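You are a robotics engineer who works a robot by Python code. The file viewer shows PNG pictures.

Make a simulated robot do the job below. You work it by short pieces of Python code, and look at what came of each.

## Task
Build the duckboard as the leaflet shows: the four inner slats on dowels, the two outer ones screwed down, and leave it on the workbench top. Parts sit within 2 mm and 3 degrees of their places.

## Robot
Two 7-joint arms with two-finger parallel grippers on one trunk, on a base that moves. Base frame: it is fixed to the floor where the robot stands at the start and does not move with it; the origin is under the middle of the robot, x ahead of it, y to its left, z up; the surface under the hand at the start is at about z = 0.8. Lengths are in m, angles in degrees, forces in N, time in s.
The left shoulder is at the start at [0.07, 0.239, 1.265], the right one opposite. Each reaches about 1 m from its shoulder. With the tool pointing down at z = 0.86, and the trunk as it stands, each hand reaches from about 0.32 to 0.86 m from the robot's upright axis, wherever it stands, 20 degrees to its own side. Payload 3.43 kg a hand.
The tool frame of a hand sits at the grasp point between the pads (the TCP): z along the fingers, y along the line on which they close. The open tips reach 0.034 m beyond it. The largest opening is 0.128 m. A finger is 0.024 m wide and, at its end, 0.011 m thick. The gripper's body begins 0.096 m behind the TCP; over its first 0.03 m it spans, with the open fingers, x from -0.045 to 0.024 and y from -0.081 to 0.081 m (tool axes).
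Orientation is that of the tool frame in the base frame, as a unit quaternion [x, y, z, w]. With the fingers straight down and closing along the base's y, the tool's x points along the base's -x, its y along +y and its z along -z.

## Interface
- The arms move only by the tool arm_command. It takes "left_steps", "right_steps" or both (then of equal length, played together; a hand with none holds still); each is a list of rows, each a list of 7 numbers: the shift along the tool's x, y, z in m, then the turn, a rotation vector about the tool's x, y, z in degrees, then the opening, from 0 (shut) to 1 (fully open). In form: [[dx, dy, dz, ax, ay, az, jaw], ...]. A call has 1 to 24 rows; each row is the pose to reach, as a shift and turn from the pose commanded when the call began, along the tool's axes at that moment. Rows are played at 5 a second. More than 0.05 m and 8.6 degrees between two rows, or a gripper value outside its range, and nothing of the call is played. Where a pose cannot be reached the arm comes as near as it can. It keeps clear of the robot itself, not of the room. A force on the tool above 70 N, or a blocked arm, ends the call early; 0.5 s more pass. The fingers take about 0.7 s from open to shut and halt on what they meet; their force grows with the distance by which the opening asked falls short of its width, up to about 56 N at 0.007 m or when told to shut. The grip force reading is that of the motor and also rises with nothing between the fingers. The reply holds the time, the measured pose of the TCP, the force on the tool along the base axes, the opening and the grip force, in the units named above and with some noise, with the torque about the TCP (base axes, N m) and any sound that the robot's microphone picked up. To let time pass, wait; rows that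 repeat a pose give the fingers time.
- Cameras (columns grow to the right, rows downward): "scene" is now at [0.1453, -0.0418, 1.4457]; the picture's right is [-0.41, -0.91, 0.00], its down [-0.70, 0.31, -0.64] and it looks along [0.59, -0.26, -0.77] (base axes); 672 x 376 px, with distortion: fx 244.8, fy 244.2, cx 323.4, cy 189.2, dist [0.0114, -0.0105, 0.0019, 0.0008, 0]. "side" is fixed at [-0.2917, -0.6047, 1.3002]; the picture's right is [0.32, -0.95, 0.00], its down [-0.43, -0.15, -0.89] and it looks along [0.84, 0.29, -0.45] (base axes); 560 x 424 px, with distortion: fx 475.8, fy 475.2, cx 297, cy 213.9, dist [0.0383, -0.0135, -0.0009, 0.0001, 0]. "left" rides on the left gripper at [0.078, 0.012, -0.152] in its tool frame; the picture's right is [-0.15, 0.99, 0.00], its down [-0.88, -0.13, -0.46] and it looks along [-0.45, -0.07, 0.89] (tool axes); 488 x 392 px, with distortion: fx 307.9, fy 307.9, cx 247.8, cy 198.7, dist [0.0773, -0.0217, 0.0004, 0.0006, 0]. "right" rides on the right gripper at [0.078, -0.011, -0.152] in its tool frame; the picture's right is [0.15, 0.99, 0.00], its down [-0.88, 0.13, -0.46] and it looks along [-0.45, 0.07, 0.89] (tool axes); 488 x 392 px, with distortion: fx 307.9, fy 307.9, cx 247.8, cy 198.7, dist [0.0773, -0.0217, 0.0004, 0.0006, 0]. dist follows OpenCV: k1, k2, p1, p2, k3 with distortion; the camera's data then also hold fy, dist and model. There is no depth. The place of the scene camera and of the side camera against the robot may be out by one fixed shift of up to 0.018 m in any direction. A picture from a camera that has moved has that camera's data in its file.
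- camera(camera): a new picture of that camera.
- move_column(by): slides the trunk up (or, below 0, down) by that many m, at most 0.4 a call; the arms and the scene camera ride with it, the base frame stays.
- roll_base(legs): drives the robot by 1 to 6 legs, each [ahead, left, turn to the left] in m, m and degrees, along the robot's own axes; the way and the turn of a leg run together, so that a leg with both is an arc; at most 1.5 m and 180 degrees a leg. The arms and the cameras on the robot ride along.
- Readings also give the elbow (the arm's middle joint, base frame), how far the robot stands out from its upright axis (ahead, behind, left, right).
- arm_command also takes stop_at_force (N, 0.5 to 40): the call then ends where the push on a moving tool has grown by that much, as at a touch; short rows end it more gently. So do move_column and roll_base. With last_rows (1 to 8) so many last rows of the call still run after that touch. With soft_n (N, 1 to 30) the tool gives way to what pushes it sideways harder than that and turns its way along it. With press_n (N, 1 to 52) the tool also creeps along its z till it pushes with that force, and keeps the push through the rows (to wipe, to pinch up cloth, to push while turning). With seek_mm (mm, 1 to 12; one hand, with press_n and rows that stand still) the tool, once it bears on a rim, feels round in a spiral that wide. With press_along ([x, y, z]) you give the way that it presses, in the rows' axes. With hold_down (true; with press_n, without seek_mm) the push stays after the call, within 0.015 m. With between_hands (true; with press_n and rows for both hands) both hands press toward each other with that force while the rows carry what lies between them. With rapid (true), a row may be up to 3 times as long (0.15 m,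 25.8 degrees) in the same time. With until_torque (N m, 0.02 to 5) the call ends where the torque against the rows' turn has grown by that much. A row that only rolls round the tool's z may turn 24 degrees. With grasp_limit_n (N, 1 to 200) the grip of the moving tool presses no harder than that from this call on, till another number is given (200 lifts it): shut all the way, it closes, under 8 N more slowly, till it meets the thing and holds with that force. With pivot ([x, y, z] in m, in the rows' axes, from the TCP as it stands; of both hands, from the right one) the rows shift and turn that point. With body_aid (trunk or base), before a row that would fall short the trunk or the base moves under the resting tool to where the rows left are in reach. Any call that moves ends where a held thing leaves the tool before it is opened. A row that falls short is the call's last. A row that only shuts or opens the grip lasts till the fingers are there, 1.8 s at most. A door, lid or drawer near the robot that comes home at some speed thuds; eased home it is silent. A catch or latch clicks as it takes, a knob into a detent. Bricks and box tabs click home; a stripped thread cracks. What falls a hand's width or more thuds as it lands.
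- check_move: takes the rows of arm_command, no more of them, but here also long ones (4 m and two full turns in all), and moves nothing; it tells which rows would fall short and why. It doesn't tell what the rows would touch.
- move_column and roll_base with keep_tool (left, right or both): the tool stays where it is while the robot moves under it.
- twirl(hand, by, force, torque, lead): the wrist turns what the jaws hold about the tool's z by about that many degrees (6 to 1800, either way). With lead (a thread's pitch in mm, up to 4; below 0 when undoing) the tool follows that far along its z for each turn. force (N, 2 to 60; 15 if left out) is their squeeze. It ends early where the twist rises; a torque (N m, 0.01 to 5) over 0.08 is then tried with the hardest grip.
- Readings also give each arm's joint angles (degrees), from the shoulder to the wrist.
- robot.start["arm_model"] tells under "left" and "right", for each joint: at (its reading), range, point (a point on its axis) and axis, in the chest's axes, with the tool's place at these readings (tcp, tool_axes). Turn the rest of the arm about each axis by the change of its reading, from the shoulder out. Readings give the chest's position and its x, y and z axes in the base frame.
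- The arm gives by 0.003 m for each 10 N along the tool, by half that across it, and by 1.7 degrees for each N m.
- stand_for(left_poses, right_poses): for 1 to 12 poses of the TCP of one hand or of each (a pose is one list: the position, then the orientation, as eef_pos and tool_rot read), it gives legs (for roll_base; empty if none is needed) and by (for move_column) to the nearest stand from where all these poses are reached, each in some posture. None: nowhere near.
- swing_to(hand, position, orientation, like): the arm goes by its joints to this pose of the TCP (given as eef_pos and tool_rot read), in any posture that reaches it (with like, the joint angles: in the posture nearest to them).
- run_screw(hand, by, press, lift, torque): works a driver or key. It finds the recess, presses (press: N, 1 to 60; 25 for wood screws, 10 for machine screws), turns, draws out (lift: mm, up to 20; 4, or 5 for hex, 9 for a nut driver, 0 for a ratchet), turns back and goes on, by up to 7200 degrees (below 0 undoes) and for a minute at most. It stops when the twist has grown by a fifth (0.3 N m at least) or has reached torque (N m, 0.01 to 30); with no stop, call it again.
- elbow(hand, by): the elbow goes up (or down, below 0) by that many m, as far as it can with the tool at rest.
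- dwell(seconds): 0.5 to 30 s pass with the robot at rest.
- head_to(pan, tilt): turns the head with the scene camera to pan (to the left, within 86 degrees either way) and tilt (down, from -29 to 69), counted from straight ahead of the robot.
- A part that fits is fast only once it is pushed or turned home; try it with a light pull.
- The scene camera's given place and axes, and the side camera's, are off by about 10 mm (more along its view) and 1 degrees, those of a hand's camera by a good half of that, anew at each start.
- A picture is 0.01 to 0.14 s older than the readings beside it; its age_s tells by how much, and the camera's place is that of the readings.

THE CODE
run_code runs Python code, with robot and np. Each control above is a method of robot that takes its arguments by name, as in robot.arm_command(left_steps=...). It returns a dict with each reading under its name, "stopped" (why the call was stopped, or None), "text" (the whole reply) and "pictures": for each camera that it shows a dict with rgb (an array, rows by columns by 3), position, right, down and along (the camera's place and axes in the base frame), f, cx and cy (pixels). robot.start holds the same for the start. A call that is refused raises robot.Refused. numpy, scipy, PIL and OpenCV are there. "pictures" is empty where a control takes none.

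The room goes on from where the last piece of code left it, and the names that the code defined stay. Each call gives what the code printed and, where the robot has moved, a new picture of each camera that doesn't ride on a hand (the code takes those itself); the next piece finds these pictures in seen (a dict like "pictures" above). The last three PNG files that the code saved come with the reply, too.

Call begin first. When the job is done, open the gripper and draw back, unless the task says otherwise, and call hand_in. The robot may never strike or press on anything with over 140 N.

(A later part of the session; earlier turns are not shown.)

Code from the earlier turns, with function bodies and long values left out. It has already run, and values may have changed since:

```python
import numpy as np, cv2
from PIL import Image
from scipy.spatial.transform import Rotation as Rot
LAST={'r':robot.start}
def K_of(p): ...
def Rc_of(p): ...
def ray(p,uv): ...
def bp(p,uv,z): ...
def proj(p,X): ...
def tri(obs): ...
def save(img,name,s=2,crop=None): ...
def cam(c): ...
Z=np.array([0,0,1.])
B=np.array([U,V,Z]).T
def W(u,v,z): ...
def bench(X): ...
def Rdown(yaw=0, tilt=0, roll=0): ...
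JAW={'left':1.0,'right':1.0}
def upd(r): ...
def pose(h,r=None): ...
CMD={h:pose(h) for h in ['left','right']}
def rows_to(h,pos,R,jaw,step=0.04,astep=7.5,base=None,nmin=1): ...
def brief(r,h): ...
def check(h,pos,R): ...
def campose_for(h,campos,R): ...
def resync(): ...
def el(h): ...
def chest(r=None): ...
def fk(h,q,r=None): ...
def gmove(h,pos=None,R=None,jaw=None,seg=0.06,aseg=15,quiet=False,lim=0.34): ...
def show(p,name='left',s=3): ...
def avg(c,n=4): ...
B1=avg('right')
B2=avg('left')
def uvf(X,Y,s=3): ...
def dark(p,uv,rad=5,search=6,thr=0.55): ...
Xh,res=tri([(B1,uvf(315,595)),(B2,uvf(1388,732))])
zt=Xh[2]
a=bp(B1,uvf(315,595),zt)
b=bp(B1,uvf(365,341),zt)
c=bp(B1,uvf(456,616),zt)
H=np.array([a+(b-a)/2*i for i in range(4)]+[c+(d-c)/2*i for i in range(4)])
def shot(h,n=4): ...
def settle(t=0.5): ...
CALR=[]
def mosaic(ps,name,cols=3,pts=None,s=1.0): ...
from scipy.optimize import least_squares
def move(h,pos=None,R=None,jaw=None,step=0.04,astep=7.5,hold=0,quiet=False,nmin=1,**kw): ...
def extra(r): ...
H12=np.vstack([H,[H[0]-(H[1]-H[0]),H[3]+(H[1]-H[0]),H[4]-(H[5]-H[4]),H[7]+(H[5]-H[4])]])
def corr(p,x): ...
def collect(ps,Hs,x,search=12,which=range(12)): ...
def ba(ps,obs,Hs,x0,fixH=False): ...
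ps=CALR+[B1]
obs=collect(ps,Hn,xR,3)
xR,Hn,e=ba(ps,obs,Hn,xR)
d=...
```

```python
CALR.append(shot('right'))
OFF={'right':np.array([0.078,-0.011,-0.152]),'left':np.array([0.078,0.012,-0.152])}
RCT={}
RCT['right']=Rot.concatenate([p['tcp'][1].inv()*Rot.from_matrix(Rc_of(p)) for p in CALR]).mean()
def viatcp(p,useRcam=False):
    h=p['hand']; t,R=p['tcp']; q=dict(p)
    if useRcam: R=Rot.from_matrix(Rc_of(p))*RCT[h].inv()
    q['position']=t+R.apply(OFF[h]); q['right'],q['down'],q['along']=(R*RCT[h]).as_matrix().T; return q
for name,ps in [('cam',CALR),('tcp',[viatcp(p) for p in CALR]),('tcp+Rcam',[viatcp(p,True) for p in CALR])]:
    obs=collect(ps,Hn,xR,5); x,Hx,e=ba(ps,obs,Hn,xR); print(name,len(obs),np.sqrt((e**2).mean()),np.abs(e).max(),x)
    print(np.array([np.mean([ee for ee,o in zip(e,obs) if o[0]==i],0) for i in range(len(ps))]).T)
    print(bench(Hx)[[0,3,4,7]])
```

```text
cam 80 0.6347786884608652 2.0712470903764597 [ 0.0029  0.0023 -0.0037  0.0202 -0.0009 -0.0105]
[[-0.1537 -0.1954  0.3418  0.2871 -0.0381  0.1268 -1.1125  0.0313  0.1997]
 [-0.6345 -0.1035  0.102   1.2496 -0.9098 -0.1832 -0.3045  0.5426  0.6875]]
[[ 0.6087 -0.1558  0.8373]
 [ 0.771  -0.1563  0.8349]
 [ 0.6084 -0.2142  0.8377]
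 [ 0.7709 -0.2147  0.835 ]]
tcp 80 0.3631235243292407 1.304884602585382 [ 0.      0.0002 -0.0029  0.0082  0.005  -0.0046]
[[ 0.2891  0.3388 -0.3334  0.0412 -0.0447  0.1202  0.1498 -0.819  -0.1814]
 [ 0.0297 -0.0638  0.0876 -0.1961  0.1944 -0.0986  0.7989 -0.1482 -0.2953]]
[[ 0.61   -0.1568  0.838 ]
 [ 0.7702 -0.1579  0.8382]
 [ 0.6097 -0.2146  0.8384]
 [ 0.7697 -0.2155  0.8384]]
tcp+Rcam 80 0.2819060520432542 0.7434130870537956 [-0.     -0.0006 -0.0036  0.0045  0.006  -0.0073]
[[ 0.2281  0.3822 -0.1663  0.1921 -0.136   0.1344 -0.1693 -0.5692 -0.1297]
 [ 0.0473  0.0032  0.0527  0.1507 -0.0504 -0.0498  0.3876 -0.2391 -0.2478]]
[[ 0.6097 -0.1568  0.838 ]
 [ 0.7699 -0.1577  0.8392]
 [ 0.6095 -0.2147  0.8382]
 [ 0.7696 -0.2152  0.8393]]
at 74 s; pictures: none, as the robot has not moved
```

```python
for (u,v,z,yaw,tilt,roll) in [(0.64,-0.19,0.90,0,-15,0),(0.70,-0.19,0.92,-80,0,0),(0.68,-0.19,0.93,-110,0,0),(0.66,-0.19,0.92,-45,25,0),(0.64,-0.20,0.93,0,-30,0),(0.66,-0.19,0.93,0,0,-20)]:
    r=gmove('right',W(u,v,z),Rdown(yaw,tilt,roll),quiet=True)
    if r is None: break
    settle(1.0); CALR.append(shot('right'))
gmove('right',W(0.58,-0.47,1.12),Rdown(0,0))
CALL=[]
for (u,v,z,yaw,tilt,roll) in [(0.68,-0.17,1.00,0,-10,0),(0.66,-0.18,0.93,0,0,0),(0.73,-0.18,0.93,0,0,0),(0.70,-0.18,0.94,-45,0,0),(0.70,-0.18,0.94,-90,0,0),(0.70,-0.18,0.94,-110,0,0),(0.70,-0.19,0.94,45,0,0),(0.68,-0.19,0.94,80,0,0),(0.66,-0.19,0.94,0,25,0),(0.68,-0.18,0.95,0,0,20),(0.68,-0.18,0.95,0,0,-20),(0.64,-0.18,0.93,0,-25,0),(0.63,-0.18,0.90,0,-10,0)]:
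    r=gmove('left',W(u,v,z),Rdown(yaw,tilt,roll),quiet=True)
    if r is None: break
    settle(1.0); CALL.append(shot('left')); el('left')
mosaic(CALL,'left',4,Hn,0.8)
```

```text
t=96.7 right uvz=[ 0.5797 -0.4673  1.1235] F=[-0.3  0.2 -0.2] T=[ 0.01 -0.01 -0.02] w=0.1278 g=0.1 stop=None
  elbow [ 0.4256 -0.7707  1.3695] [110.8, 50.9, -101.6, 122.1, -76.7, 87.3, -110.5]
  elbow moved [0.3719 0.3603 1.4127] -> [0.3733 0.3342 1.4623]
  elbow [0.5616 0.1086 1.3532] [102.9, 15.8, -116.2, 88.3, 113.4, -72.5, 63.8]
  elbow [0.5672 0.1007 1.3405] [101.2, 14.5, -123.0, 98.2, 97.4, -58.6, 79.0]
  elbow [0.5738 0.0835 1.3216] [98.8, 12.3, -121.2, 83.5, 103.2, -62.1, 65.6]
  elbow [0.5721 0.1003 1.3215] [98.1, 14.6, -117.8, 90.0, 98.6, -64.6, 26.9]
  elbow [0.5726 0.1059 1.309 ] [96.5, 15.2, -115.6, 90.2, 96.7, -66.7, -17.7]
  elbow [0.5694 0.1118 1.3078] [96.8, 15.9, -115.2, 91.3, 96.3, -66.2, -37.0]
  elbow [0.5689 0.0799 1.3455] [101.9, 11.6, -123.6, 90.0, 103.2, -59.3, 116.4]
  elbow [0.5672 0.0754 1.3653] [104.4, 10.8, -127.4, 93.9, 104.3, -55.2, 154.0]
  elbow [0.5671 0.0864 1.3517] [103.9, 12.4, -126.5, 115.4, 60.3, -61.4, 114.6]
  elbow [0.5721 0.0121 1.344 ] [102.5, 2.7, -124.5, 87.4, 101.1, -77.2, 77.9]
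  elbow [0.5456 0.1895 1.2955] [94.9, 27.3, -113.4, 99.6, 99.0, -49.4, 67.0]
  elbow [0.5717 0.0892 1.2753] [92.4, 13.2, -115.0, 80.2, 119.9, -78.1, 58.4]
  elbow [0.5702 0.1043 1.2982] [94.8, 14.9, -120.3, 94.4, 103.7, -63.0, 72.5]
at 141 s; pictures: scene, side, left.png
```

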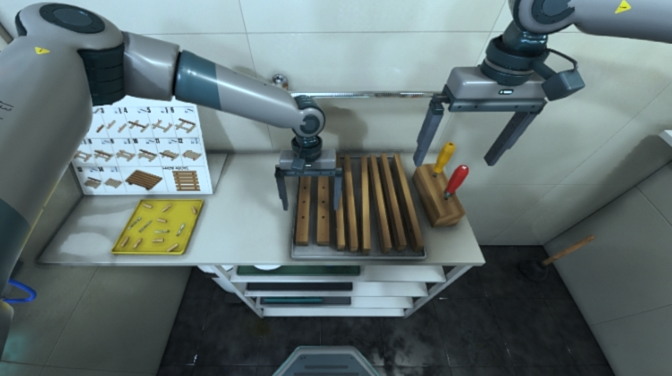

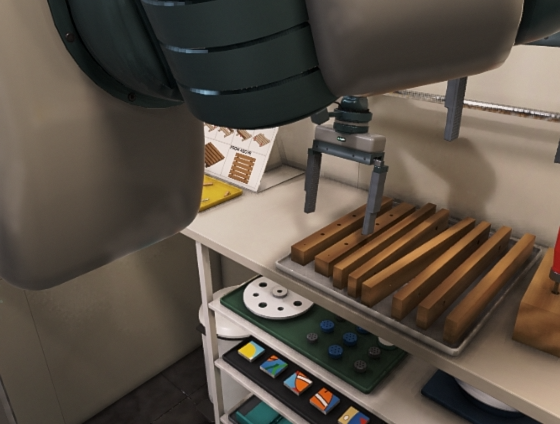

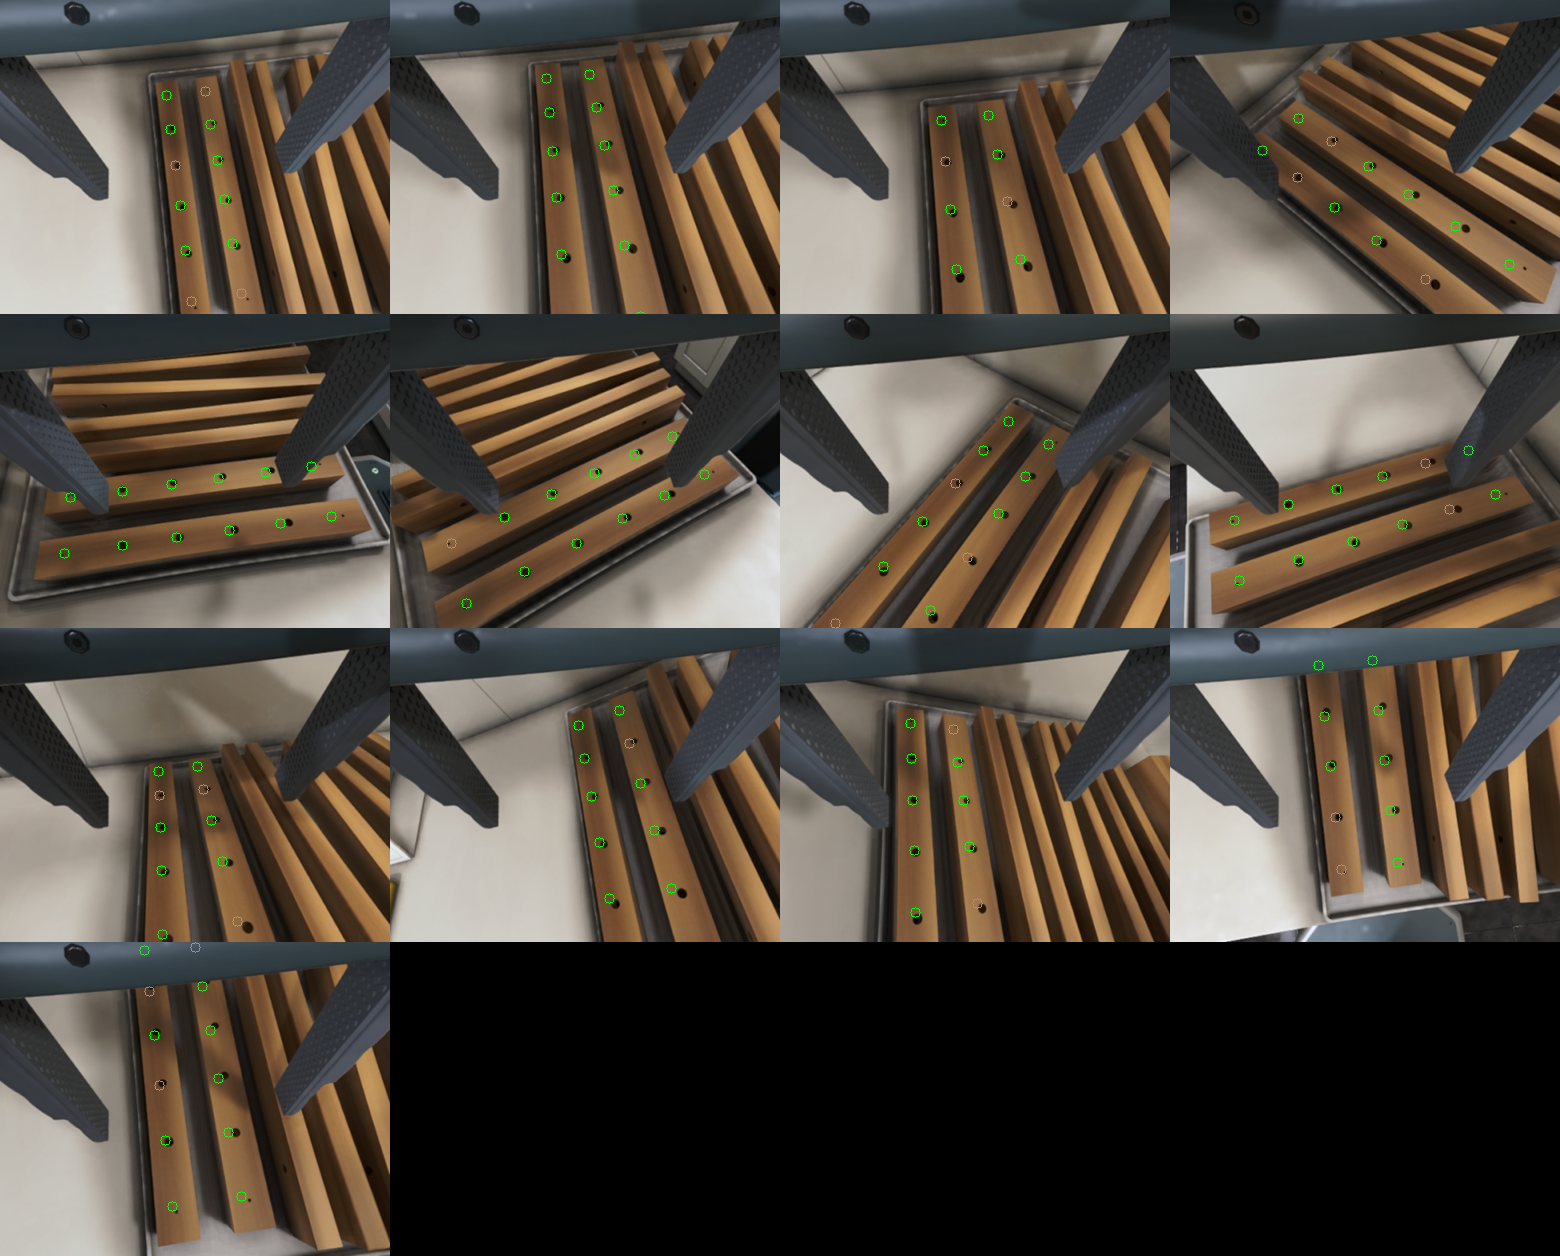

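```python
RCT['left']=Rot.concatenate([p['tcp'][1].inv()*Rot.from_matrix(Rc_of(p)) for p in CALL]).mean()
RCT['right']=Rot.concatenate([p['tcp'][1].inv()*Rot.from_matrix(Rc_of(p)) for p in CALR]).mean()
XC={};HH={}
for h,CAL in [('right',CALR),('left',CALL)]:
  for useR in (False,True):
    ps=[viatcp(p,useR) for p in CAL]; x=np.zeros(6); Hx=Hn.copy()
    obs=collect(ps,Hx,x,14,range(8)); x,Hx,e=ba(ps,obs,Hx,x)
    Hx[8]=2*Hx[0]-Hx[1];Hx[9]=2*Hx[3]-Hx[2];Hx[10]=2*Hx[4]-Hx[5];Hx[11]=2*Hx[7]-Hx[6]
    obs=collect(ps,Hx,x,3); x,Hx,e=ba(ps,obs,Hx,x)
    obs=[o for o,ee in zip(obs,e) if np.abs(ee).max()<1.6]; x,Hx,e=ba(ps,obs,Hx,x)
    print(h,useR,len(obs),np.sqrt((e**2).mean()),np.abs(e).max(),x)
    print(np.array([np.mean([ee for ee,o in zip(e,obs) if o[0]==i],0) for i in range(len(ps))]).T.round(2))
    XC[h]=x;HH[h]=Hx
  print(bench(Hx))
print((bench(HH['left'])-bench(HH['right'])).mean(0))
```

```text
right False 120 0.48598993686229397 1.5484749550894321 [ 0.0012 -0.001  -0.0028  0.0061  0.0014 -0.0027]
[[ 0.36  0.3  -0.61  0.27  0.17 -0.49 -0.09 -1.17 -0.29 -1.04  0.07  0.53  0.44 -0.2   0.37]
 [-0.05 -0.11  0.24  0.    0.61 -0.12  0.44 -0.19 -0.31 -1.55  0.18 -0.61  0.1  -0.03  1.51]]
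right True 124 0.5112548862653347 1.395701869209745 [ 0.0008 -0.002  -0.0024  0.0023  0.0032 -0.0036]
numpy/_core/fromnumeric.py:3860: RuntimeWarning: Mean of empty slice.
  return _methods._mean(a, axis=axis, dtype=dtype,
numpy/_core/_methods.py:144: RuntimeWarning: invalid value encountered in scalar divide
  ret = ret.dtype.type(ret / rcount)
Traceback (most recent call last):
  File "code18", line 13, in <module>
    print(np.array([np.mean([ee for ee,o in zip(e,obs) if o[0]==i],0) for i in range(len(ps))]).T.round(2))
          ~~~~~~~~^^^^^^^^^^^^^^^^^^^^^^^^^^^^^^^^^^^^^^^^^^^^^^^^^^^^^^^^^^^^^^^^^^^^^^^^^^^^^
ValueError: setting an array element with a sequence. The requested array has an inhomogeneous shape after 1 dimensions. The detected shape was (15,) + inhomogeneous part.
at 141 s; pictures: none, as the robot has not moved
```

```python
import warnings; warnings.filterwarnings('ignore')
OBS={}
for h,CAL in [('right',CALR),('left',CALL)]:
  for useR in (False,True):
    ps=[viatcp(p,useR) for p in CAL]; x=np.zeros(6); Hx=Hn.copy()
    obs=collect(ps,Hx,x,14,range(8)); x,Hx,e=ba(ps,obs,Hx,x)
    Hx[8]=2*Hx[0]-Hx[1];Hx[9]=2*Hx[3]-Hx[2];Hx[10]=2*Hx[4]-Hx[5];Hx[11]=2*Hx[7]-Hx[6]
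    obs=collect(ps,Hx,x,4); x,Hx,e=ba(ps,obs,Hx,x)
    med=np.array([np.median([ee for ee,o in zip(e,obs) if o[0]==i],0) for i in range(len(ps))])
    obs=[o for o,ee in zip(obs,e) if np.abs(ee-med[o[0]]).max()<1.0]; x,Hx,e=ba(ps,obs,Hx,x)
    print(h,useR,len(obs),np.sqrt((e**2).mean()),np.abs(e).max(),x)
    print(med.T.round(2))
    XC[h]=x;HH[h]=Hx;OBS[h]=obs
  print(bench(Hx)[[8,0,3,9,10,4,7,11]])
  for i,p in enumerate(CAL):
    t,R=p['tcp']; print(i,(1000*(R.inv().apply(p['position']-t)-OFF[h])).round(1),(Rot.from_matrix(Rc_of(p))*RCT[h].inv()*R.inv()).as_rotvec(degrees=True).round(2))
print((bench(HH['left'])-bench(HH['right'])).mean(0))
```

```text
right False 136 0.688237652934944 2.4841971890306382 [ 0.0014 -0.0009 -0.0028  0.0061  0.0003  0.0006]
[[ 0.4   0.39 -0.85  0.28  0.21 -0.57 -0.21 -1.12 -0.31 -1.06  0.01  0.55  0.42  0.12  0.39]
 [-0.08 -0.09  0.1  -0.07  0.51 -0.11  0.39 -0.11 -0.3  -1.81  0.18 -0.77  0.22 -0.04  1.82]]
right True 136 0.6683560976266053 2.4808872680531664 [ 0.0011 -0.0014 -0.0027  0.0036  0.002  -0.0024]
[[ 0.27  0.45 -0.56  0.41  0.05 -0.35 -0.36 -0.88 -0.26 -1.23  0.02  0.54  0.46  0.06  0.38]
 [ 0.    0.11 -0.03  0.27  0.25 -0.07  0.03 -0.16 -0.2  -1.5   0.25 -1.05  0.22 -0.19  2.  ]]
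[[ 0.5564 -0.1562  0.8383]
 [ 0.6098 -0.1565  0.8383]
 [ 0.7697 -0.1582  0.8389]
 [ 0.8232 -0.1588  0.8385]
 [ 0.5561 -0.2136  0.8379]
 [ 0.6093 -0.2141  0.8382]
 [ 0.7692 -0.2156  0.8387]
 [ 0.8215 -0.2157  0.8406]]
0 [-2.7  1.  -0.9] [0.07 0.09 0.12]
1 [-0.6  0.8  0.2] [-0.01  0.1  -0.18]
2 [-0.2 -0.9 -0.7] [-0.02 -0.1   0.08]
3 [ 0.  -0.5 -2.1] [-0.12  0.05  0.01]
4 [-1.5 -0.4 -1.2] [ 0.15 -0.11  0.13]
5 [-0.7 -0.1 -2.2] [ 0.08  0.04 -0.05]
6 [-0.3  0.5  0.8] [ 0.03 -0.23  0.01]
7 [-0.3 -0.9 -2.1] [-0.    0.07  0.01]
8 [ 0.3 -0.3 -0.5] [ 0.    0.05 -0.06]
9 [ 0.8 -0.4  0.3] [-0.04  0.13  0.2 ]
10 [ 0.1  0.1 -0.2] [ 0.09 -0.03 -0.1 ]
11 [-0.  -0.7  0.7] [-0.14 -0.02  0.03]
12 [ 0.2  0.4 -0.4] [-0.07 -0.14  0.13]
13 [-0.1  0.5 -0.3] [-0.14 -0.02 -0.04]
14 [-2.6  1.9 -1.9] [-0.06  0.02 -0.08]
left False 126 0.6578089648460701 1.8933838832739411 [ 0.0026 -0.0056  0.0144 -0.0182  0.0009  0.0115]
[[-1.13  1.21 -0.24  0.11  0.77 -0.24 -0.13  0.25 -0.07  0.99 -0.3   0.13 -0.7 ]
 [ 0.86 -0.05  0.45 -0.43  0.01  0.23  0.31  0.03 -0.92 -0.34 -1.29 -0.12  0.5 ]]
left True 126 0.5958752906357584 1.6185711210337317 [ 0.0026 -0.0053  0.0145 -0.0166  0.0012  0.0096]
[[-0.8   1.22 -0.17  0.4   0.58 -0.57 -0.18  0.35 -0.32  0.57 -0.43  0.26 -0.75]
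 [ 0.54 -0.06  0.76 -0.29 -0.11  0.36  0.24 -0.03 -0.82 -0.52 -1.01 -0.13  0.73]]
[[ 0.5557 -0.1549  0.8364]
 [ 0.6096 -0.156   0.8368]
 [ 0.7705 -0.1585  0.8377]
 [ 0.8238 -0.1593  0.8378]
 [ 0.5551 -0.2129  0.8369]
 [ 0.6089 -0.2138  0.8375]
 [ 0.7697 -0.2161  0.8376]
 [ 0.8234 -0.2171  0.837 ]]
0 [-0.8  0.1 -0.4] [-0.18 -0.06 -0.06]
1 [-0.7 -0.1  1.4] [-0.02  0.01  0.01]
2 [ 0.7  0.5 -0.3] [0.07 0.05 0.01]
3 [ 0.1 -0.4  0. ] [ 0.06  0.09 -0.08]
4 [-1. -0. -1.] [-0.04 -0.07 -0.06]
5 [-1.7 -1.8 -0.6] [ 0.02 -0.09  0.13]
6 [-0.4 -0.9 -0.3] [ 0.04 -0.09 -0.08]
7 [-1.6  0.   0.1] [-0.02 -0.11  0.  ]
8 [-0.4 -1.3  0.2] [ 0.05 -0.01  0.13]
9 [0.6 0.5 1. ] [ 0.09 -0.14  0.01]
10 [ 0.1 -0.9  0.8] [ 0.09 -0.01  0.03]
11 [-0.1 -0.1  0.7] [-0.15  0.03  0.07]
12 [-0.1 -1.3  1. ] [ 0.02  0.12 -0.02]
[ 0.0002 -0.     -0.0013]
at 141 s; pictures: none, as the robot has not moved
```

```python
def blend(p,al=0.3,be=0.7):
    h=p['hand']; t,R=p['tcp']; Rc=Rot.from_matrix(Rc_of(p))*RCT[h].inv()
    Rb=Rot.from_rotvec((Rc*R.inv()).as_rotvec()*be)*R
    q=dict(p); q['position']=(1-al)*(t+Rb.apply(OFF[h]))+al*p['position']; q['right'],q['down'],q['along']=(Rb*RCT[h]).as_matrix().T
    return q
IDX=[-1.5,-.5,.5,1.5]*2+[-2.5,2.5,-2.5,2.5]; BAT=[0]*4+[1]*4+[0,0,1,1]
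def holes_of(z):
    out=[]
    for j in range(12):
        cu,cv_,a=z[3*BAT[j]:3*BAT[j]+3]; out.append(W(cu+IDX[j]*z[6]*np.cos(a),cv_+IDX[j]*z[6]*np.sin(a),z[7]))
    return np.array(out)
def joint(al,be):
    P={h:[blend(p,al,be) for p in CAL] for h,CAL in [('right',CALR),('left',CALL)]}
    def f(z):
        Hh=holes_of(z[12:]); r=[]
        for k,h in enumerate(['right','left']):
            x=z[6*k:6*k+6]; qs=[corr(p,x) for p in P[h]]
            uv=[proj(q,Hh) for q in qs]
            r+=[uv[i][j]-d for i,j,d in OBS[h]]
        return np.ravel(r)
    s=least_squares(f,np.r_[XC['right'],XC['left'],0.69,-0.157,0,0.69,-0.215,0,0.0534,0.838],x_scale=0.001)
    return s
for al,be in [(0,1),(0.25,1),(0.5,1),(0.75,1),(0.4,0.5),(0.4,0)]:
    s=joint(al,be); print(al,be,np.sqrt((s.fun**2).mean()).round(3),s.x.round(4))
```

```text
0 1 0.646 [ 0.0014 -0.0016 -0.003   0.0032  0.0002  0.0019  0.0028 -0.0046  0.0145 -0.0149  0.0006  0.0085  0.69   -0.1573 -0.0145  0.6893 -0.2149 -0.0145  0.0534
  0.8382]
0.25 1 0.527 [ 0.001  -0.0012 -0.0031  0.0056  0.0019  0.0003  0.0029 -0.0045  0.0142 -0.0139  0.0008  0.007   0.6899 -0.1572 -0.013   0.6892 -0.2149 -0.0128  0.0535
  0.838 ]
0.5 1 0.509 [ 0.0006 -0.0007 -0.0032  0.008   0.0037 -0.0013  0.0031 -0.0044  0.0138 -0.0129  0.001   0.0053  0.6897 -0.157  -0.0114  0.6891 -0.2148 -0.011   0.0536
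  0.8379]
0.75 1 0.6 [ 0.0002 -0.0004 -0.0033  0.0104  0.0054 -0.003   0.0032 -0.0044  0.0134 -0.0119  0.0013  0.0037  0.6896 -0.1569 -0.0098  0.6891 -0.2148 -0.0092  0.0537
  0.8377]
0.4 0.5 0.497 [ 0.001  -0.0006 -0.0031  0.0084  0.0018  0.0011  0.0034 -0.005   0.0141 -0.015  -0.0007  0.0073  0.6898 -0.1571 -0.014   0.6891 -0.2148 -0.0135  0.0536
  0.8378]
0.4 0 0.542 [ 0.0012 -0.0004 -0.003   0.0097  0.0007  0.0029  0.0038 -0.0055  0.0141 -0.0168 -0.0024  0.0086  0.6898 -0.1571 -0.0159  0.689  -0.2149 -0.0154  0.0536
  0.8377]
at 141 s; pictures: none, as the robot has not moved
```

```python
s=joint(0.4,0.5); XC['right']=s.x[:6]; XC['left']=s.x[6:12]; HB=holes_of(s.x[12:]); PITCH=s.x[18]
def cal(p): return corr(blend(p,0.4,0.5),XC[p['hand']])
def look(h,n=3,wait=0.7):
    if wait: settle(wait)
    resync(); return cal(shot(h,n))
def rel(h,d,rv=(0,0,0),n=1,jaw=None,hold=0,**kw):
    # d in bench axes, rv in bench axes (deg)
    if jaw is None: jaw=JAW[h]
    R=CMD[h][1]; dd=R.inv().apply(B@np.array(d,float)); rr=R.inv().apply(B@np.array(rv,float))
    n=int(max(n,np.ceil(np.linalg.norm(dd)/0.04),np.ceil(np.linalg.norm(rr)/7.5)))
    rows=[list(map(float,np.r_[dd*i/n,rr*i/n,jaw])) for i in range(1,n+1)]; rows+=[rows[-1]]*hold
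    r=upd(robot.arm_command(**{h+'_steps':rows},**kw)); JAW[h]=jaw; resync(); return r
gmove('left',W(0.66,-0.18,0.92),Rdown(0,0))
for d in [(0,0,0),(0.004,0,0),(0,0.004,0),(0,0,0.004),(0.03,0,0),(0,0.03,0),(-0.03,0,0),(0,-0.03,0),(0,0,0.04),(0.0005,0,0)]:
    rel('left',d); rel('left',-np.array(d)); p=look('left')
    uv=[dark(p,proj(p,HB[j]),5,5) for j in (1,5)]
    est=np.mean([bench(bp(p,u_,HB[0][2])-HB[j]) for u_,j in zip(uv,(1,5))],0)
    print(d,bench(p['tcp'][0]),np.ravel(uv).round(2),(est*1000).round(2),LAST['r']['left_joint angles'])
```

```text
t=142.0 left uvz=[ 0.6605 -0.181   0.9185] F=[ 0.1 -0.2  0.2] T=[ 0.   -0.01  0.01] w=0.1279 g=0.0 stop=None
  elbow [0.5685 0.0994 1.325 ] [98.3, 14.7, -121.5, 97.5, 94.9, -60.0, 79.3]
(0, 0, 0) [ 0.6603 -0.1811  0.9187] [276.06 151.67 199.81 162.11] [ 0.29 -0.19  0.  ] [98.3, 14.7, -121.5, 97.6, 94.9, -60.0, 79.3]
(0.004, 0, 0) [ 0.6589 -0.1823  0.9198] [276.7  150.96 200.42 161.42] [-0.39 -0.54  0.  ] [98.3, 14.7, -121.3, 97.5, 94.9, -60.1, 79.3]
(0, 0.004, 0) [ 0.6594 -0.1837  0.9186] [277.02 150.51 200.76 160.93] [-0.52 -1.15  0.  ] [98.2, 14.7, -121.2, 97.4, 94.9, -60.2, 79.2]
(0, 0, 0.004) [ 0.6601 -0.1808  0.9193] [276.79 150.18 200.34 160.66] [-0.11  0.41  0.  ] [99.4, 14.4, -122.2, 97.6, 96.1, -59.4, 79.0]
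(0.03, 0, 0) [ 0.6615 -0.1808  0.9199] [276.51 150.04 200.1  160.51] [0.73 0.64 0.  ] [99.5, 14.3, -122.5, 97.5, 96.2, -59.1, 78.9]
(0, 0.03, 0) [ 0.6615 -0.1821  0.9181] [277.38 149.53 200.66 160.12] [-0.11  0.32  0.  ] [98.9, 14.5, -121.7, 97.3, 95.6, -59.8, 78.9]
(-0.03, 0, 0) [ 0.661  -0.1831  0.9198] [278.33 148.74 201.8  159.47] [-0.01  0.    0.  ] [98.7, 14.2, -121.8, 97.3, 95.2, -59.7, 79.3]
(0, -0.03, 0) [ 0.663  -0.1816  0.9195] [277.81 148.29 201.19 158.95] [0.76 0.88 0.  ] [99.5, 14.2, -122.1, 97.5, 96.0, -59.6, 79.1]
(0, 0, 0.04) [ 0.6604 -0.1836  0.9193] [276.49 149.42 200.05 160.04] [-0.37 -0.69  0.  ] [99.4, 14.4, -121.9, 97.7, 95.8, -59.7, 79.2]
(0.0005, 0, 0) [ 0.6615 -0.1813  0.9198] [276.05 149.02 199.59 159.65] [0.19 0.51 0.  ] [99.4, 14.5, -121.9, 97.7, 95.8, -59.8, 79.1]
at 163 s; pictures: scene, side
```

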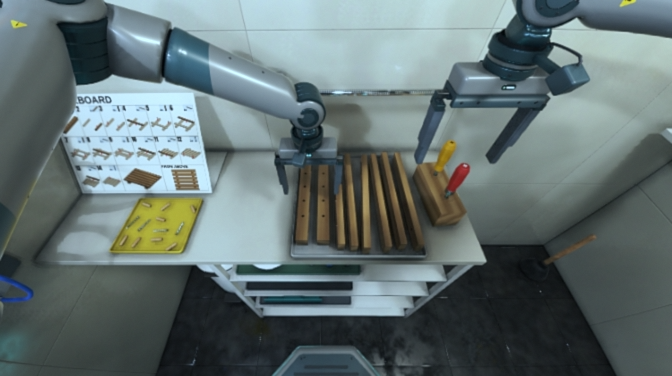

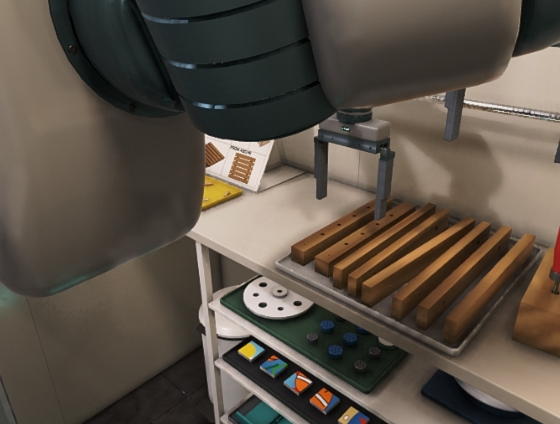

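```python
def blendpose(p,al=0.4,be=0.5):
    h=p['hand']; t,R=p['tcp']; Rc=Rot.from_matrix(Rc_of(p))*RCT[h].inv()
    Rb=Rot.from_rotvec((Rc*R.inv()).as_rotvec()*be)*R
    return (1-al)*t+al*(p['position']-Rb.apply(OFF[h])),Rb
def look(h,n=3,wait=0.7):
    if wait: settle(wait)
    p=shot(h,n); q=cal(p); q['tcp']=blendpose(p); CMD[h]=q['tcp']; return q
def after(h,r,tgt,p0,R0,kw):
    pm,Rm=pose(h,r)
    err=np.linalg.norm(pm-tgt[0]); aerr=np.degrees((Rm.inv()*tgt[1]).magnitude()); r['err']=(err,aerr)
    if r['stopped'] or any(k in kw for k in ('press_n','soft_n')) or err>0.006 or aerr>1.5: CMD[h]=(pm,Rm)
    else:
        big=np.linalg.norm(tgt[0]-p0)>0.09 or np.degrees((R0.inv()*tgt[1]).magnitude())>12
        w=0.5 if big else 0.0
        CMD[h]=(tgt[0]+w*(pm-tgt[0]),Rot.from_rotvec((Rm*tgt[1].inv()).as_rotvec()*w)*tgt[1])
    o='left' if h=='right' else 'right'
    po,Ro=pose(o,r)
    if np.linalg.norm(po-CMD[o][0])>0.006: CMD[o]=(po,Ro)
    return err,aerr
def move(h,pos=None,R=None,jaw=None,step=0.04,astep=7.5,hold=0,quiet=False,nmin=1,**kw):
    if pos is None: pos=CMD[h][0]
    if R is None: R=CMD[h][1]
    if jaw is None: jaw=JAW[h]
    pos=np.array(pos,float)
    while True:
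        rows=rows_to(h,pos,R,jaw,step,astep,nmin=nmin)
        full=len(rows)+hold<=24
        if full: rows=rows+[rows[-1]]*hold
        else: rows=rows[:min(24,max(1,len(rows)-1))]
        p0,R0=CMD[h]
        r=upd(robot.arm_command(**{h+'_steps':rows},**kw)); JAW[h]=jaw
        tgt=(p0+R0.apply(rows[-1][:3]),R0*Rot.from_rotvec(rows[-1][3:6],degrees=True))
        err,aerr=after(h,r,tgt,p0,R0,kw)
        if r['stopped'] is None and (err>0.006 or aerr>2) and not kw: print('  SHORT',round(err,4),round(aerr,1),r[h+'_joint angles'],extra(r))
        if r['stopped'] or full or err>0.01: break
    ex=extra(r)
    if 'sound' in ex.lower() or 'heard' in ex.lower(): print('  ',ex)
    if not quiet: brief(r,h)
    return r
def rel(h,d=(0,0,0),rv=(0,0,0),**kw):
    p,R=CMD[h]
    return move(h,p+B@np.array(d,float),Rot.from_rotvec(B@np.array(rv,float),degrees=True)*R,**kw)
def gmove(h,pos=None,R=None,jaw=None,quiet=False,lim=0.35):
    if pos is None: pos=CMD[h][0]
    if R is None: R=CMD[h][1]
    pos=np.array(pos,float)
    for it in range(60):
        p0,R0=CMD[h]; e=bench(LAST['r'][h+'_elbow'])
        if h=='left' and e[1]>lim:
            r=upd(robot.elbow(hand=h,by=0.06)); e2=bench(r[h+'_elbow']); print('  elbow moved',e,'->',e2)
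            if e2[1]>0.39: print('ABORT elbow'); return None
            e=e2
        d=np.linalg.norm(pos-p0); rv=(R0.inv()*R).as_rotvec(degrees=True); a=np.linalg.norm(rv)
        if h=='left':
            room=0.41-e[1]; sg=np.clip(room/1.5,0.02,0.25); asg=np.clip(room*200,6,45)
        else: sg,asg=0.4,60
        f=min(1,sg/max(d,1e-9),asg/max(a,1e-9))
        r=move(h,p0+(pos-p0)*f,R0*Rot.from_rotvec(rv*f,degrees=True),jaw,quiet=True)
        if r['stopped'] or r['err'][0]>0.008 or r['err'][1]>3: print('ABORT',r['stopped']); brief(r,h); return None
        if f==1: break
    if not quiet: brief(r,h); el(h)
    return r
resync()
gmove('right',W(0.55,-0.62,1.17),Rdown(0,0))
def showg(p,name='left',s=3,gam=0.6,crop=None):
    im=(255*(p['rgb']/255.)**gam).astype(np.uint8)
    Image.fromarray(im[::-1,::-1]).resize((int(488*s),int(392*s)),Image.BICUBIC).save(name+'.png')
gmove('left',W(0.69,-0.24,1.0),Rdown(-90,0))
C1=look('left',6); showg(C1,'c1')
gmove('left',W(0.69,-0.36,1.0),Rdown(-90,0))
C2=look('left',6); showg(C2,'c2')
```

```text
t=165.3 right uvz=[ 0.5506 -0.6197  1.169 ] F=[ 0.5  0.1 -0.5] T=[-0.03 -0.01  0.04] w=0.1278 g=0.0 stop=None
  elbow [ 0.3075 -0.8487  1.3444] [116.2, 70.2, -98.9, 119.6, -74.7, 99.3, -130.4]
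t=168.9 left uvz=[ 0.6915 -0.2407  1.0006] F=[-0.2  0.5 -0.2] T=[0.01 0.   0.04] w=0.1279 g=0.0 stop=None
  elbow [0.5711 0.0638 1.3413] [101.3, 9.8, -111.4, 88.6, 102.2, -71.2, -15.2]
t=170.8 left uvz=[ 0.6891 -0.3589  1.0006] F=[-0.1  0.9 -0.5] T=[ 0.01  0.01 -0.01] w=0.1279 g=0.2 stop=None
  elbow [ 0.5664 -0.0457  1.321 ] [98.7, -4.9, -108.5, 73.8, 104.0, -73.8, -14.5]
at 172 s; pictures: scene, side, c1.png, c2.png
```

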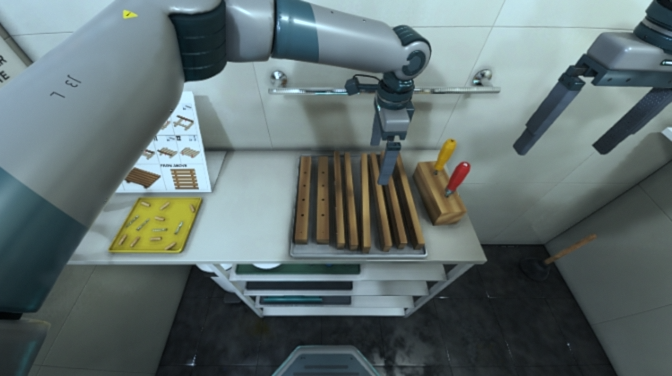

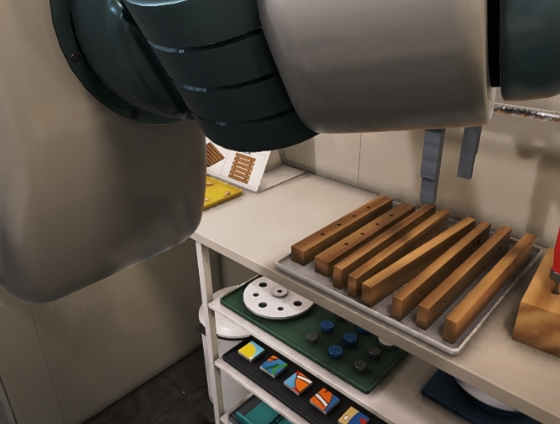

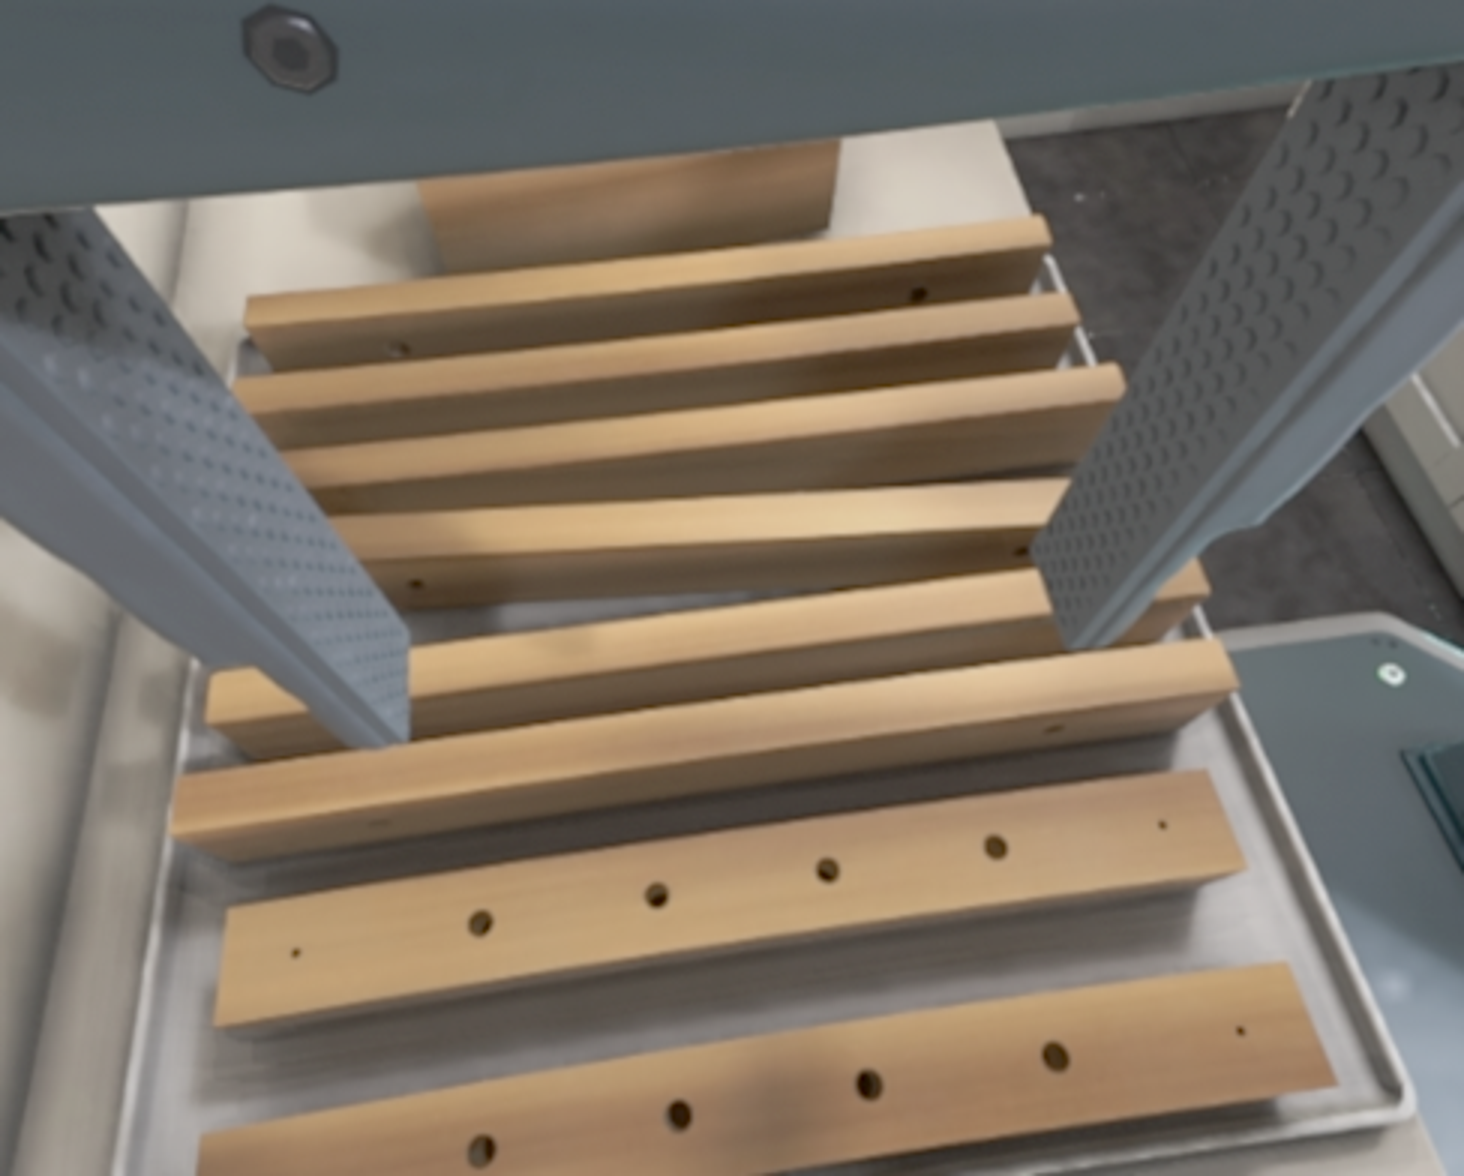

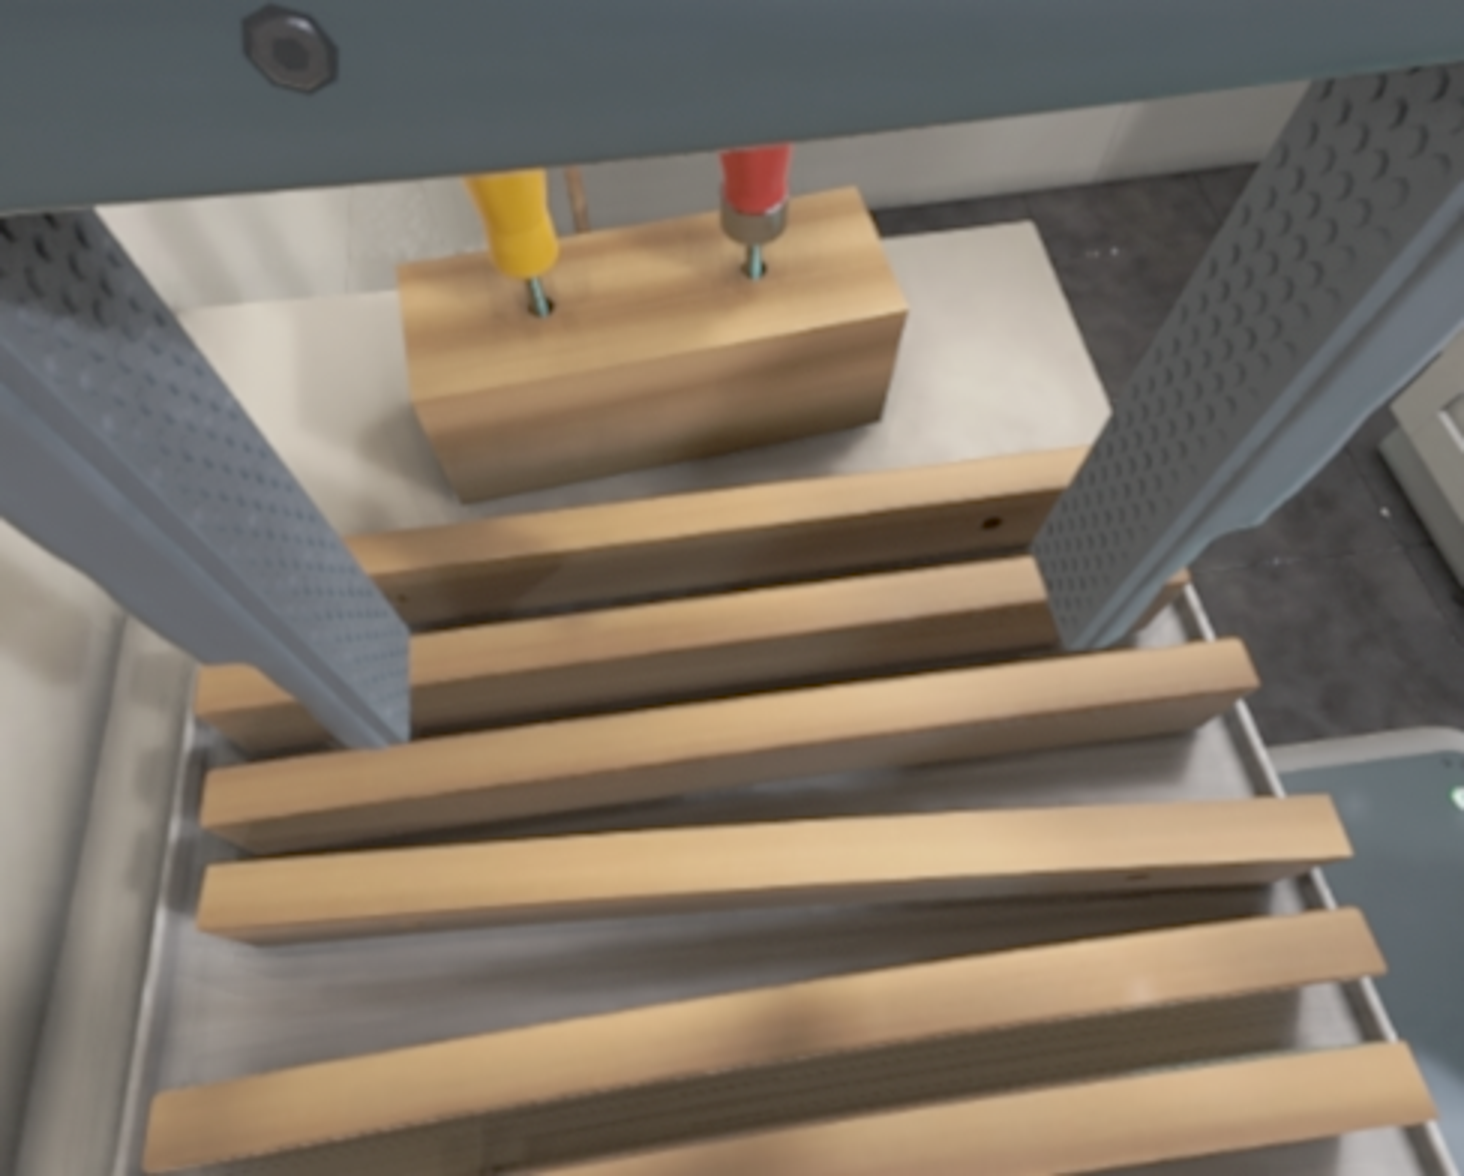

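```python
# corners of slat tops from two views
for n,a,b in [('S4 front-right',(1118,365),(1242,640)),('S5 front-left',(1079,323),None)]:
    if b: X,res=tri([(C1,uvf(*a)),(C2,uvf(*b))]); print(n,bench(X),res)
X,res=tri([(C1,uvf(209,676)),(C2,uvf(152,1097))]); print('S2 back right',bench(X),res)
X,res=tri([(C1,uvf(1219,640)),(C2,uvf(1408,1043))]); print('S1 front right',bench(X),res)
zs=X[2]
for n,uv in dict(S1bl=(171,836),S1br=(176,775),S1fl=(1239,686),S1fr=(1219,640),B2bl=(215,1026),B2br=(227,908),B2fl=(1246,869),B2fr=(1208,770)).items():
    print(n,bench(bp(C1,uvf(*uv),zs if n[0]=='S' else HB[0][2])))
def bpplane(p,uv,X0,n):
    d=ray(p,uv)[0]; o=p['position']; return o+d*((X0-o)@n)/(d@n)
a=bp(C1,uvf(171,836),zs); b=bp(C1,uvf(1239,686),zs); n=np.cross(b-a,Z); n/=np.linalg.norm(n)
for uv in [(379,823),(1054,728),(229,861),(1174,731)]: print('S1 face',bench(bpplane(C1,uvf(*uv),a,n)))
a=bp(C1,uvf(244,330),zs); b=bp(C1,uvf(1052,244),zs); n=np.cross(b-a,Z); n/=np.linalg.norm(n); print(bench(a),bench(b))
for uv in [(399,350),(919,294)]: print('S6 face',bench(bpplane(C1,uvf(*uv),a,n)))
gmove('left',W(0.62,0.02,1.03),Rdown(0,0))
gmove('right',W(0.62,-0.45,1.12),Rdown(0,0))
gmove('right',W(0.69,-0.39,1.04),Rdown(55,0))
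C3=look('right',6); showg(C3,'c1')
C4=look('left',6); showg(C4,'c2')
```

```text
S4 front-right [ 0.5118 -0.3866  0.8486] [0.0001, 0.0001]
S2 back right [ 0.8534 -0.3062  0.8482] [0.0003, 0.0003]
S1 front right [ 0.5198 -0.2679  0.8482] [0.0001, 0.0001]
S1bl [ 0.8585 -0.255   0.8482]
S1br [ 0.8594 -0.2739  0.8482]
S1fl [ 0.5204 -0.2513  0.8482]
S1fr [ 0.52   -0.2678  0.8482]
B2bl [ 0.8449 -0.2016  0.8378]
B2br [ 0.8451 -0.2335  0.8378]
B2fl [ 0.5368 -0.1974  0.8378]
B2fr [ 0.5355 -0.2283  0.8378]
S1 face [ 0.8046 -0.2544  0.8281]
S1 face [ 0.5749 -0.2519  0.8273]
S1 face [ 0.8588 -0.255   0.8103]
S1 face [ 0.5217 -0.2513  0.8028]
[ 0.8534 -0.4569  0.8482] [ 0.5164 -0.455   0.8482]
S6 face [ 0.799  -0.4566  0.8288]
S6 face [ 0.5704 -0.4553  0.8283]
t=176.1 left uvz=[0.6193 0.0197 1.0312] F=[-0.6 -0.5 -0.7] T=[ 0.01  0.   -0.01] w=0.1279 g=0.0 stop=None
  elbow [0.46   0.2931 1.3921] [114.9, 43.1, -124.3, 116.3, 99.3, -67.7, 66.1]
t=178.4 right uvz=[ 0.6202 -0.4492  1.1196] F=[ 0.4  0.1 -0.5] T=[ 0.    0.01 -0.01] w=0.1278 g=0.0 stop=None
  elbow [ 0.4526 -0.7455  1.37  ] [109.9, 46.1, -102.2, 114.7, -76.9, 86.3, -113.5]
t=181.3 right uvz=[ 0.6902 -0.3893  1.042 ] F=[-0.6 -0.7  0.4] T=[0.03 0.02 0.  ] w=0.1278 g=0.1 stop=None
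  elbow [ 0.5145 -0.6794  1.3219] [98.8, 35.1, -101.3, 101.2, -84.3, 82.6, -170.0]
at 183 s; pictures: scene, side, c1.png, c2.png
```

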